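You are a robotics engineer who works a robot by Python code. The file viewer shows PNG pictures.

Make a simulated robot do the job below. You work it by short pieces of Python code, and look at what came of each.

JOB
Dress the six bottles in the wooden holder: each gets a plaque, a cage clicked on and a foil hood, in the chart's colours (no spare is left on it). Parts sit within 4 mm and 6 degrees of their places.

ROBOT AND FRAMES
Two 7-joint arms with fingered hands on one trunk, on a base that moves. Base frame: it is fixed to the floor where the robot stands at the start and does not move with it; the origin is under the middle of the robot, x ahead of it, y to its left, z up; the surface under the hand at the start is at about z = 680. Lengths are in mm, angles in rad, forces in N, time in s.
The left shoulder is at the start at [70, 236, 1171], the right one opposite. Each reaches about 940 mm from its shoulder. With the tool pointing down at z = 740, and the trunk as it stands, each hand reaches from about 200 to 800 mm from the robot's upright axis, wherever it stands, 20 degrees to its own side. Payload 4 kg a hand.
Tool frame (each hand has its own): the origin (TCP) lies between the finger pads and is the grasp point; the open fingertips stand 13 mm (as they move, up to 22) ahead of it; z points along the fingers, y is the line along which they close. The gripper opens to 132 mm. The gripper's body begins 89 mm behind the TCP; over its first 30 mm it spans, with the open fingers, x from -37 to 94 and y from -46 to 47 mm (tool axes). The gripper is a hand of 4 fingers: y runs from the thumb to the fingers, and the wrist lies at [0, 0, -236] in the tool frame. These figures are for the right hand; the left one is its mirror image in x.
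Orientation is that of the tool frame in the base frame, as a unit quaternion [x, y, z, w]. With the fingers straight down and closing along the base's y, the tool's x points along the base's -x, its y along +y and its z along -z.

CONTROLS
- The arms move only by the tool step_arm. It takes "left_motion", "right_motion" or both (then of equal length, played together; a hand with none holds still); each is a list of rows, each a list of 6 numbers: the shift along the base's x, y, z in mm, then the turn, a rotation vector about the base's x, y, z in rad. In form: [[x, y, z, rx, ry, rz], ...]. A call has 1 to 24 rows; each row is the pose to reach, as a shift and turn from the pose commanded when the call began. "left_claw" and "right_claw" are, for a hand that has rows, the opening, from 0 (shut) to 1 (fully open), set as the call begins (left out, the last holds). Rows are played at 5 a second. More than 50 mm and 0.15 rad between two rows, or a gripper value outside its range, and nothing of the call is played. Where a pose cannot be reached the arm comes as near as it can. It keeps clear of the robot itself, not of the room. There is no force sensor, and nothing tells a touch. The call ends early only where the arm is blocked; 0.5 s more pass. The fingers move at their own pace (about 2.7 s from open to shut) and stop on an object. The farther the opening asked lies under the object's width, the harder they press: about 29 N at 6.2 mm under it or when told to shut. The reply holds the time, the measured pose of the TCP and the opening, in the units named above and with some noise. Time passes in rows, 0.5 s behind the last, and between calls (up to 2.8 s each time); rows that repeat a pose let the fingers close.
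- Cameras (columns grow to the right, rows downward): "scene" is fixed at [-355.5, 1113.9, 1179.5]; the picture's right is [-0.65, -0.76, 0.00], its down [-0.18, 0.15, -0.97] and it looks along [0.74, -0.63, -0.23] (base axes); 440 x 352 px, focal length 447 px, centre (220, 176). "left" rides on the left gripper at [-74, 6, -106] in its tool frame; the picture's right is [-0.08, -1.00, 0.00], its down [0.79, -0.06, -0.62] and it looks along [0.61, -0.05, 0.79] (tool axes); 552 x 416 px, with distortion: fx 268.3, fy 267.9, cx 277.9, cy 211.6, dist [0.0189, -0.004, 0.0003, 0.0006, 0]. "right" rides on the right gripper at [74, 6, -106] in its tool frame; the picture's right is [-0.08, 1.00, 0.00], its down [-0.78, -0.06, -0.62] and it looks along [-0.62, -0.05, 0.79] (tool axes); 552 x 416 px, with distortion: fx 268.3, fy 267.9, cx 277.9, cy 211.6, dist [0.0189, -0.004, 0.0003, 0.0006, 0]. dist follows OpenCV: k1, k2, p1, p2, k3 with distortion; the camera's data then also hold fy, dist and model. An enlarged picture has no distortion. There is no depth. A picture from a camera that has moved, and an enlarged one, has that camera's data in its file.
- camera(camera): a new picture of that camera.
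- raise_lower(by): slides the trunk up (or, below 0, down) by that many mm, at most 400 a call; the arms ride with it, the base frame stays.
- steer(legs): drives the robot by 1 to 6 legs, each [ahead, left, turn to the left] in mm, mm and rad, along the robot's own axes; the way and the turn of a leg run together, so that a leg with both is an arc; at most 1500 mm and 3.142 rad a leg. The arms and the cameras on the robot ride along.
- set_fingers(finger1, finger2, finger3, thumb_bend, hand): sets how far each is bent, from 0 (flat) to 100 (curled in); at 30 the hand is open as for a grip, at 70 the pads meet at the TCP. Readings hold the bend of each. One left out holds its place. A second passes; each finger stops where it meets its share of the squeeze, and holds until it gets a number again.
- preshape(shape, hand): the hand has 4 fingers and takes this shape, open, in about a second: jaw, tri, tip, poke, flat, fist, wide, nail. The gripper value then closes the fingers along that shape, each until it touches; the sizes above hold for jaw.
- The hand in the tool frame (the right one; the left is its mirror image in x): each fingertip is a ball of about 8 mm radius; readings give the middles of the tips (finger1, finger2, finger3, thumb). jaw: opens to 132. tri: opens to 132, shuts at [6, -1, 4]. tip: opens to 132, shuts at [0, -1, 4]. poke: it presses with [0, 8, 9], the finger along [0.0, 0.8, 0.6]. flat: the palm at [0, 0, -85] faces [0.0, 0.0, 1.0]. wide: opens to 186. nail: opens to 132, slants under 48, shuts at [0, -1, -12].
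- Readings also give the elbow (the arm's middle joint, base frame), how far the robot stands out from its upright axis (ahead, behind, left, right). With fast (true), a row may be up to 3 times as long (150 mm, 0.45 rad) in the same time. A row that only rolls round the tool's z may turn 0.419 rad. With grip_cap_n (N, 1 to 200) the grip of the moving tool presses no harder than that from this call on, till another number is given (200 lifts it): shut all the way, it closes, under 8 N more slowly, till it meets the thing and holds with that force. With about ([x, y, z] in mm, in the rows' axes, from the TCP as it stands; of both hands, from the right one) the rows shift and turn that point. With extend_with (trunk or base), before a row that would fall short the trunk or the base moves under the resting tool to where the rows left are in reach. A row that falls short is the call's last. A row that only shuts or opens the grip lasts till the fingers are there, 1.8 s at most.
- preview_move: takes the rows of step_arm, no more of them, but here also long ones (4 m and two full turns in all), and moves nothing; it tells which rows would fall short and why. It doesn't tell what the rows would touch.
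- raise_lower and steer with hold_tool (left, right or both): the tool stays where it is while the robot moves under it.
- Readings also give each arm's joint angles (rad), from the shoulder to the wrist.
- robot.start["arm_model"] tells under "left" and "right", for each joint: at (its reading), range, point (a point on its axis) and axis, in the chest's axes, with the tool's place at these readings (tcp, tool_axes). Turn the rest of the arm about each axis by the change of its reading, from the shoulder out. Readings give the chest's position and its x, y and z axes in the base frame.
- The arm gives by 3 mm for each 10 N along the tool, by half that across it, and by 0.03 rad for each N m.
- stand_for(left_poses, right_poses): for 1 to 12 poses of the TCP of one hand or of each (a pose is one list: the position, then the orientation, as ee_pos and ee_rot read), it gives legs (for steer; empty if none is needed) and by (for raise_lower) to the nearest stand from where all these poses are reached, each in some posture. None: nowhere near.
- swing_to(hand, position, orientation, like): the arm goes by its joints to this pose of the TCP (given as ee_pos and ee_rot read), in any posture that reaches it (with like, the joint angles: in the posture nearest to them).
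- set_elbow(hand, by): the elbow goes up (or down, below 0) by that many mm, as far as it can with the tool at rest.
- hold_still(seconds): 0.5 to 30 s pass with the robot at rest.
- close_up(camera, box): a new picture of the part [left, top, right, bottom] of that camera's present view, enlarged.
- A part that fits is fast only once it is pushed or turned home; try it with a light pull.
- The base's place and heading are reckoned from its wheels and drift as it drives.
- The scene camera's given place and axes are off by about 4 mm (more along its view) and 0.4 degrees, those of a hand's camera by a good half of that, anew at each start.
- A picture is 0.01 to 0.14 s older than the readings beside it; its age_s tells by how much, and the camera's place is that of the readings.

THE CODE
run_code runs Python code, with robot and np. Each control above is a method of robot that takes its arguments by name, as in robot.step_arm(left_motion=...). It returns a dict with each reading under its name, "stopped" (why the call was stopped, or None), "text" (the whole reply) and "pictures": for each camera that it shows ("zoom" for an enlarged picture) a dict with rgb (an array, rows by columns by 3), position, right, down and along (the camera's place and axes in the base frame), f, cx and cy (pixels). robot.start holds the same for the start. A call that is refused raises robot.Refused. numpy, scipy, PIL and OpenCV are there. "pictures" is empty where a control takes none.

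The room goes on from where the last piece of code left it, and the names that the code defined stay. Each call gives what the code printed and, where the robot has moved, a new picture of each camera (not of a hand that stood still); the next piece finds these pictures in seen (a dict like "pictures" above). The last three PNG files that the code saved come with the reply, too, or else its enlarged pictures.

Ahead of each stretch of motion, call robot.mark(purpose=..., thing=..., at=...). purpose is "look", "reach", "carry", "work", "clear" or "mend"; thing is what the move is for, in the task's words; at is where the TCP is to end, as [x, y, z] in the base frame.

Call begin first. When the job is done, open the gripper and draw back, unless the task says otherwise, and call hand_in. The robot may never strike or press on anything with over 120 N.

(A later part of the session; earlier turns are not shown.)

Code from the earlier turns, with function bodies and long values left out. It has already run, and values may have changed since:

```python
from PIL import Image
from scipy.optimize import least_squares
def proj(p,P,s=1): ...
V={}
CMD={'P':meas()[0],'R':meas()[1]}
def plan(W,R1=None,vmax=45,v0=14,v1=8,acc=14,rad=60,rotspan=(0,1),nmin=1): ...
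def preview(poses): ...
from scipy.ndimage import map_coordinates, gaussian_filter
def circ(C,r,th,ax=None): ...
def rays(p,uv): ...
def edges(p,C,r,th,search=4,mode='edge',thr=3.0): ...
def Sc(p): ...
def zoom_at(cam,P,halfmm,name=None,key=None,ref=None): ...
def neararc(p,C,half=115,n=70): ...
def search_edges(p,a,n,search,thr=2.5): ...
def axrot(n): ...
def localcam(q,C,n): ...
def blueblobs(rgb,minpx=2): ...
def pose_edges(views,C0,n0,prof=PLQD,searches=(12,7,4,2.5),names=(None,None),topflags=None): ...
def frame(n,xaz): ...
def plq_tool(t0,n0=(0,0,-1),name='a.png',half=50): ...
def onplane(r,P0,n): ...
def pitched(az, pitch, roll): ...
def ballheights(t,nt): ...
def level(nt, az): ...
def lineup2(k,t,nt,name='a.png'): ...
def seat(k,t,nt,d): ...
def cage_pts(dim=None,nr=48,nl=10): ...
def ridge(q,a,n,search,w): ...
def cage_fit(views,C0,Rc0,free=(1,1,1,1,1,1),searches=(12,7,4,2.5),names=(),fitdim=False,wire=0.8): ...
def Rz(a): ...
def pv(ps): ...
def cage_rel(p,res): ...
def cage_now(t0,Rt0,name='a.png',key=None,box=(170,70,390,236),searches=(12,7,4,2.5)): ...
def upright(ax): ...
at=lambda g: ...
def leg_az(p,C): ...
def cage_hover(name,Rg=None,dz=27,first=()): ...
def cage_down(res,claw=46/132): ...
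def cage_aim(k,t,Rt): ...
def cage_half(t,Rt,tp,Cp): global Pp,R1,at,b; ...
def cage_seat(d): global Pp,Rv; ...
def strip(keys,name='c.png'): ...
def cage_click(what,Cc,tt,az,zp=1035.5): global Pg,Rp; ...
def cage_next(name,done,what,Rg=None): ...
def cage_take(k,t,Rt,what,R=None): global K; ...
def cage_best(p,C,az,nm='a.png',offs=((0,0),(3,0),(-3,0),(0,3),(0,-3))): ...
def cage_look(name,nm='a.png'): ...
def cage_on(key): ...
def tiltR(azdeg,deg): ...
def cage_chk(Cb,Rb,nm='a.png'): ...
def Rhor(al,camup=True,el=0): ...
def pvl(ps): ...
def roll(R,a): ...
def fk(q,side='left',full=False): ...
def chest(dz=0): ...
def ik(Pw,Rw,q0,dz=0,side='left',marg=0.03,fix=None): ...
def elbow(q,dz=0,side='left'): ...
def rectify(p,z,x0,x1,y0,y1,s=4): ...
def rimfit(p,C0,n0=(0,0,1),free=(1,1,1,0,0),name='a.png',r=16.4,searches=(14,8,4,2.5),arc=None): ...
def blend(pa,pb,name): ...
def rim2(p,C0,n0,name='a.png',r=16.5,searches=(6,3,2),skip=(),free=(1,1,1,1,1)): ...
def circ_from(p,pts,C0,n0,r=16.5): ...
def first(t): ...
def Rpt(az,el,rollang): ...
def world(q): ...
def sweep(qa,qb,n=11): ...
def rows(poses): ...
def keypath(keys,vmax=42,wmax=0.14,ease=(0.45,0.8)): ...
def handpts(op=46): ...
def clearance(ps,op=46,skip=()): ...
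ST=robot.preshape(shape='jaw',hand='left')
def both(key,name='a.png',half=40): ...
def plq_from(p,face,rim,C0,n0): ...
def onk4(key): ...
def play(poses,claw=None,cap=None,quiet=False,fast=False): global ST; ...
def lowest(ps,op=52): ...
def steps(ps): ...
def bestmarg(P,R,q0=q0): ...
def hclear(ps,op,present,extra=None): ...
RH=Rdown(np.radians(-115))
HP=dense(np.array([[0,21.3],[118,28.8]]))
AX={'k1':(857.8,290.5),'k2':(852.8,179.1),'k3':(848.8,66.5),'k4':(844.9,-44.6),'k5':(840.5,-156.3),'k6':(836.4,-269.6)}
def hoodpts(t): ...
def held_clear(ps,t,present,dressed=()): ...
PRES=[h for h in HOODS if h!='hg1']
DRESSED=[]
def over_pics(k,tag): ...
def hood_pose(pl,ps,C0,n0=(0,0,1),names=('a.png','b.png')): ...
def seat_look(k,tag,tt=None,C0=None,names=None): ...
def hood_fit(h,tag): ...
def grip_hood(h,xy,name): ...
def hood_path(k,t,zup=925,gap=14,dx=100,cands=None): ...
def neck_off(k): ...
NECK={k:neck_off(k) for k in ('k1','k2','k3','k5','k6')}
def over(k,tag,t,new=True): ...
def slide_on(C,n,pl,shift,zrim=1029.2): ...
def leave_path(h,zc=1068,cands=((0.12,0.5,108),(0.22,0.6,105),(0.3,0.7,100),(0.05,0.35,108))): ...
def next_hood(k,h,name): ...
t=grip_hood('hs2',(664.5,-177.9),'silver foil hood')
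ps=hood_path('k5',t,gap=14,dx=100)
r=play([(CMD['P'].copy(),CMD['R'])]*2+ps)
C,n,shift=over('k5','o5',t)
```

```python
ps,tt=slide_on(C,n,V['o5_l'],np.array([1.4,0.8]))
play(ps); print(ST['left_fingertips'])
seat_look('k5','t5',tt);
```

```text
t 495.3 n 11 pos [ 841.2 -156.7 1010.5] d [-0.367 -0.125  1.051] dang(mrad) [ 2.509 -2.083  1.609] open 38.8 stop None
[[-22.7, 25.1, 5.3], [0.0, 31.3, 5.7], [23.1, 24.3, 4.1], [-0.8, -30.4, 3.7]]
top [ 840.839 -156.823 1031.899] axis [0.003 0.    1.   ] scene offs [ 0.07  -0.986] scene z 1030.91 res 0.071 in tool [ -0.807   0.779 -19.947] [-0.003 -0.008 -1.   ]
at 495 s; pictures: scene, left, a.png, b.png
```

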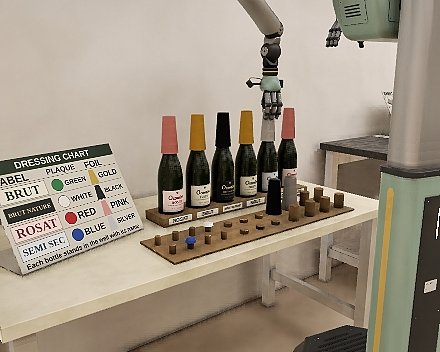

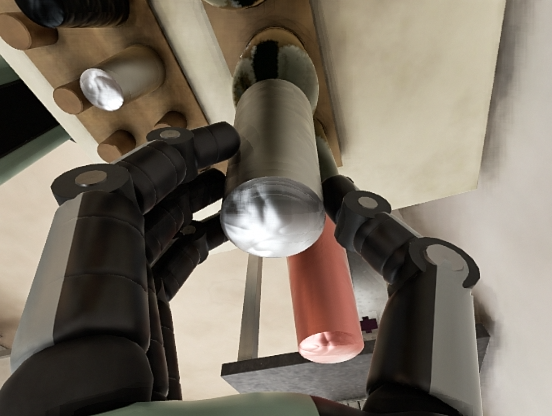

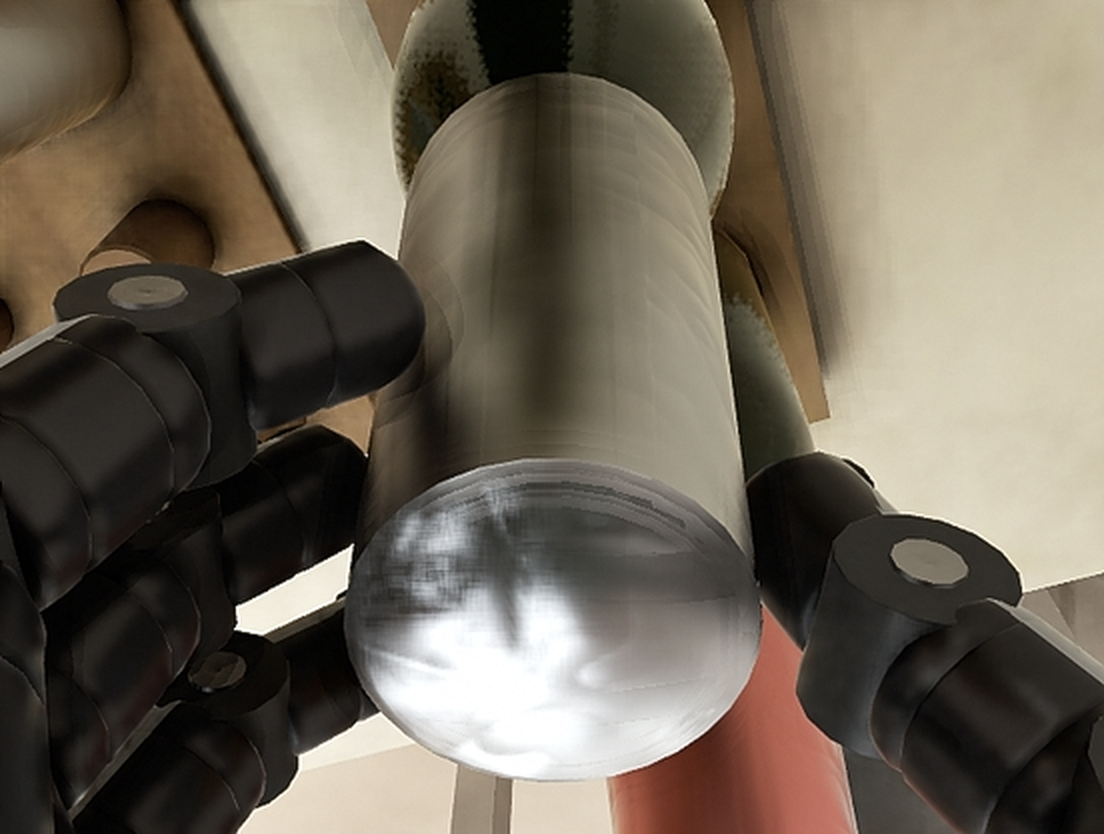

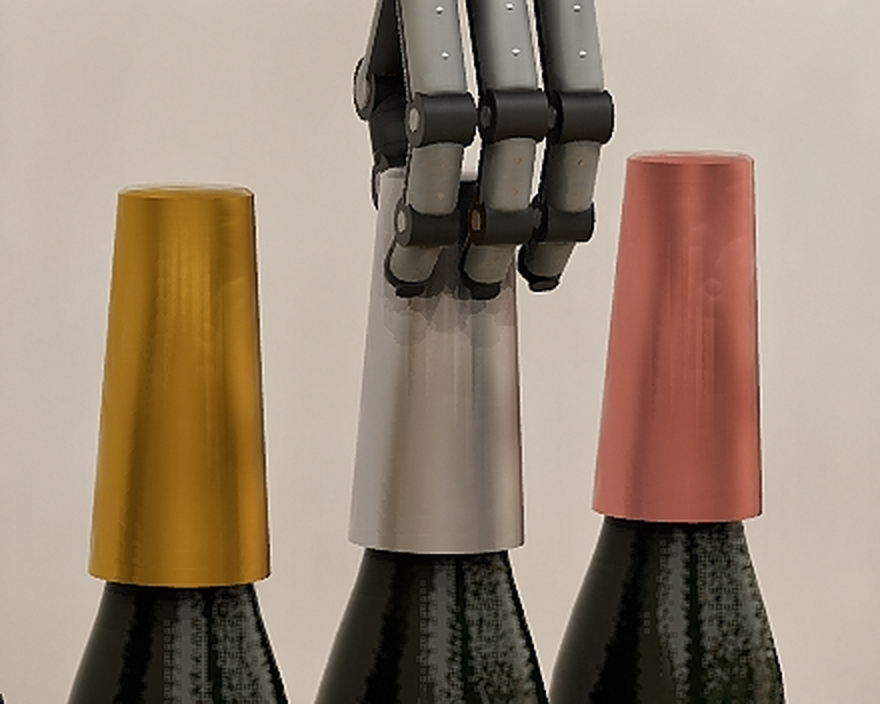

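```python
DRESSED.append('k5')
P0=CMD['P'].copy(); END=np.array([680,-90,1110.])
ps=plan([[P0[0],P0[1],1090],END],RH,rad=25,v0=12,v1=8,rotspan=(0.2,0.9))
tx=preview(ps); print(first(tx),clearance(ps[3:],132),[(bestmarg(p,R) or [None])[0] for p,R in ps[2::2]]); assert tx.startswith('every row')
robot.mark(purpose='clear',thing='foil hood on the SEMI SEC bottle',at=END.tolist())
play([(P0,CMD['R'])],claw=60/132,cap=200); print(ST['left_fingertips'])
play(ps,claw=1.0)
def rest_fit(k):
    ps_=zoom_at('scene',[*AX[k],975],95); qs=Sc(ps_); qs['_f']=gaussian_filter(qs['rgb'].astype(float),(0.7,0.7,0))
    rs=np.array(qs['right']); side=np.cross([0,0,1.],np.array(qs['position'])-np.r_[AX[k],1000]); side/=np.linalg.norm(side); side*=np.sign(side@rs)
    x=np.array([0,1031.,0])
    for sr in (8,5,3):
        pose=lambda x:(np.r_[AX[k],x[1]]+x[0]*side,(np.array([0,0,1.])+x[2]/100*side)/np.hypot(1,x[2]/100))
        C,n=pose(x); ws=localcam(qs,C,n); A=axrot(n); sd=A.T@side; d=np.linspace(8,112,40); us=[]
        for sg in (1,-1):
            a=proj(ws,[sg*sd*np.interp(z,HP[:,0],HP[:,1])-[0,0,z] for z in d]); us.append(search_edges(ws,a,np.tile([1.,0],(len(a),1)),sr))
        us=np.concatenate(us); vs=edges(ws,np.array([0,0,-118.]),HP[-1,1],neararc(ws,np.zeros(3),70,30),min(sr,5),thr=1.5)
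        def f(x):
            c,n_=pose(x); dd=rays(qs,us); O=np.array(qs['position']); m=np.cross(dd,n_); m/=np.linalg.norm(m,axis=1)[:,None]
            tt=np.array([np.linalg.lstsq(np.stack([a,-n_],1),c-O,rcond=None)[0][1] for a in dd]); w=localcam(qs,c,n_)
            e=proj(w,circ(np.array([0,0,-118.]),HP[-1,1],neararc(w,np.zeros(3),75,200))); e=e[np.argsort(e[:,0])]
            return np.r_[abs(m@(O-c))-np.interp(-tt,HP[:,0],HP[:,1]),0.55*(vs[:,1]-np.interp(vs[:,0],e[:,0],e[:,1]))]
        x=least_squares(f,x,loss='cauchy',f_scale=0.3).x
    return round(x[0]-NECK.get(k,(0,))[0],2),round(x[1],1),round(np.degrees(x[2]/100),2)
for k in AX: print(k,'(top off the neck mm, rim z, lean deg)',rest_fit(k))
zoom_at('scene',[845,20,870],330,'a.png',key='final')
zoom_at('scene',[630,100,730],260,'b.png',key='final_tray')
r=robot.camera(camera='right')['pictures']['right']; Image.fromarray(r['rgb']).resize((1104,832),Image.LANCZOS).save('c.png')
print(ST['left_opening'],ST['right_opening'])
```

```text
every row is in reach (48.0, 0, 'k5', [0.0, -76.0, 4.0, 10.0]) [np.float64(0.37), np.float64(0.37), np.float64(0.35), np.float64(0.27)]
t 496.7 n 1 pos [ 841.2 -156.3 1008.8] d [-0.367  0.275 -0.649] dang(mrad) [ 2.509 -2.083  1.609] open 59.3 stop None
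[[-23.1, 37.8, 4.9], [-0.1, 38.5, 4.4], [23.0, 36.5, 5.4], [0.1, -39.0, 4.2]]
t 499.0 n 9 pos [ 680.7  -90.1 1108.5] d [ 0.7 -0.1 -1.5] dang(mrad) [ 0.462 -4.448  1.602] open 131.8 stop None
k1 (top off the neck mm, rim z, lean deg) (np.float64(0.2), np.float64(1031.6), np.float64(0.02))
k2 (top off the neck mm, rim z, lean deg) (np.float64(0.93), np.float64(1031.4), np.float64(0.01))
k3 (top off the neck mm, rim z, lean deg) (np.float64(1.11), np.float64(1031.2), np.float64(0.07))
k4 (top off the neck mm, rim z, lean deg) (np.float64(0.31), np.float64(1031.0), np.float64(0.06))
k5 (top off the neck mm, rim z, lean deg) (np.float64(-0.0), np.float64(1031.0), np.float64(0.05))
k6 (top off the neck mm, rim z, lean deg) (np.float64(1.2), np.float64(1031.0), np.float64(0.04))
131.8 132.1
at 499 s; pictures: scene, left, a.png, b.png, c.png
```

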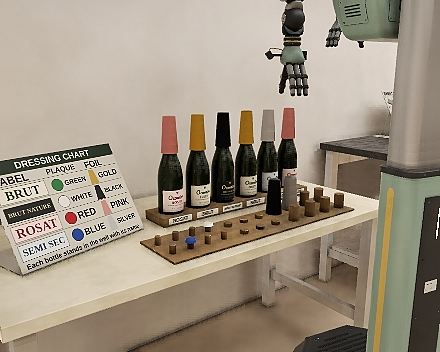

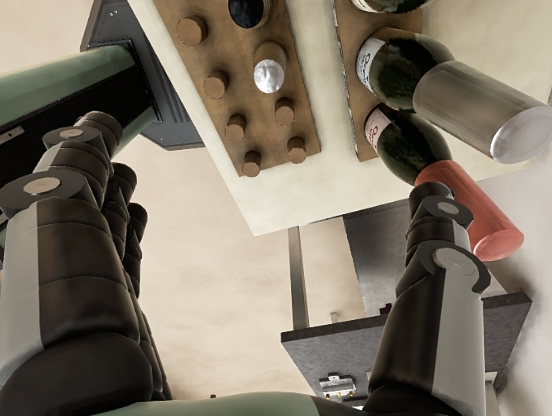

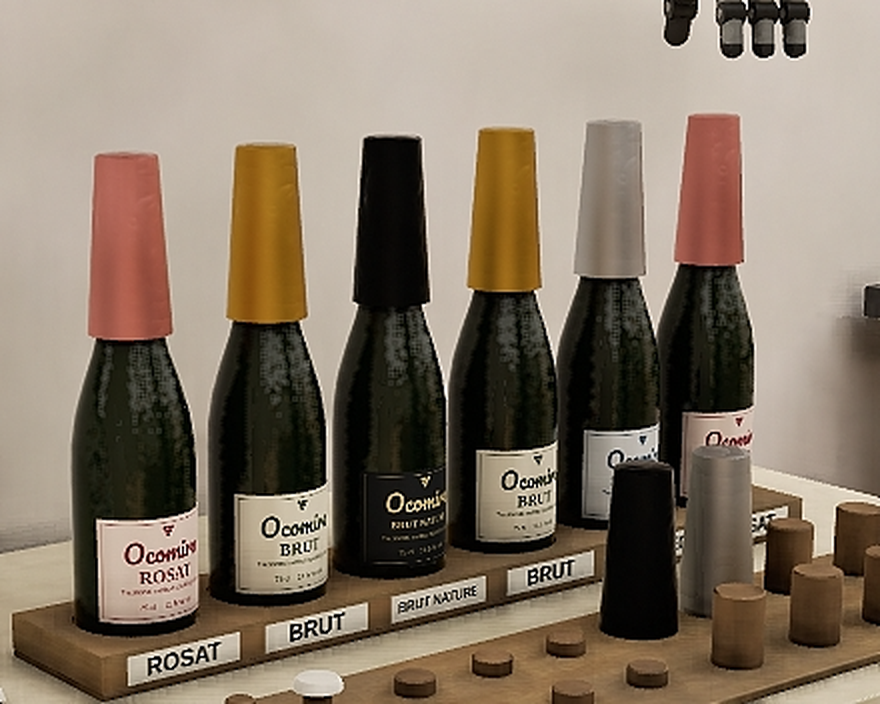

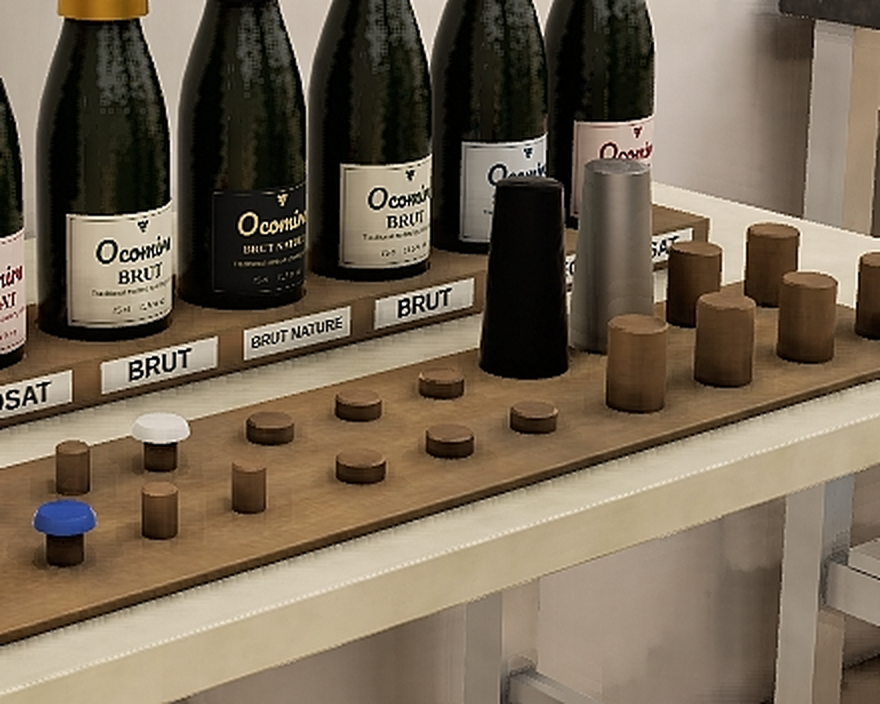

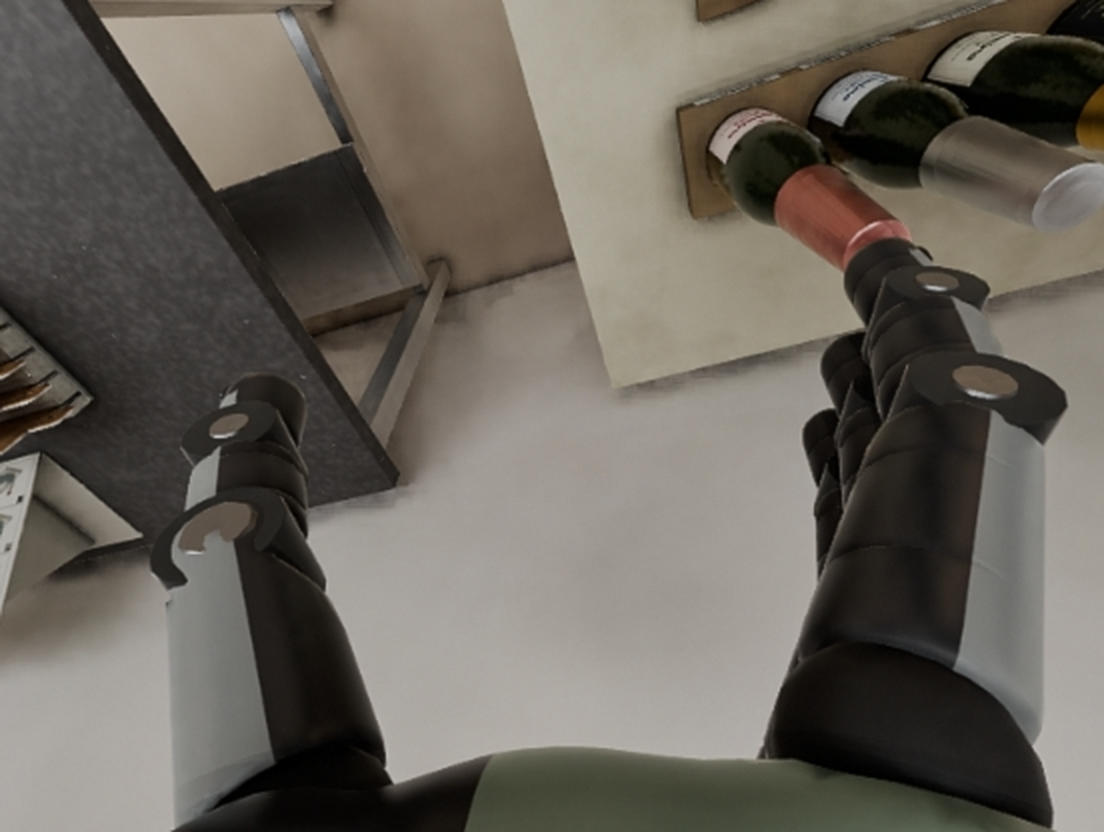

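Request:
hand_in()

```text
Handed in.
```

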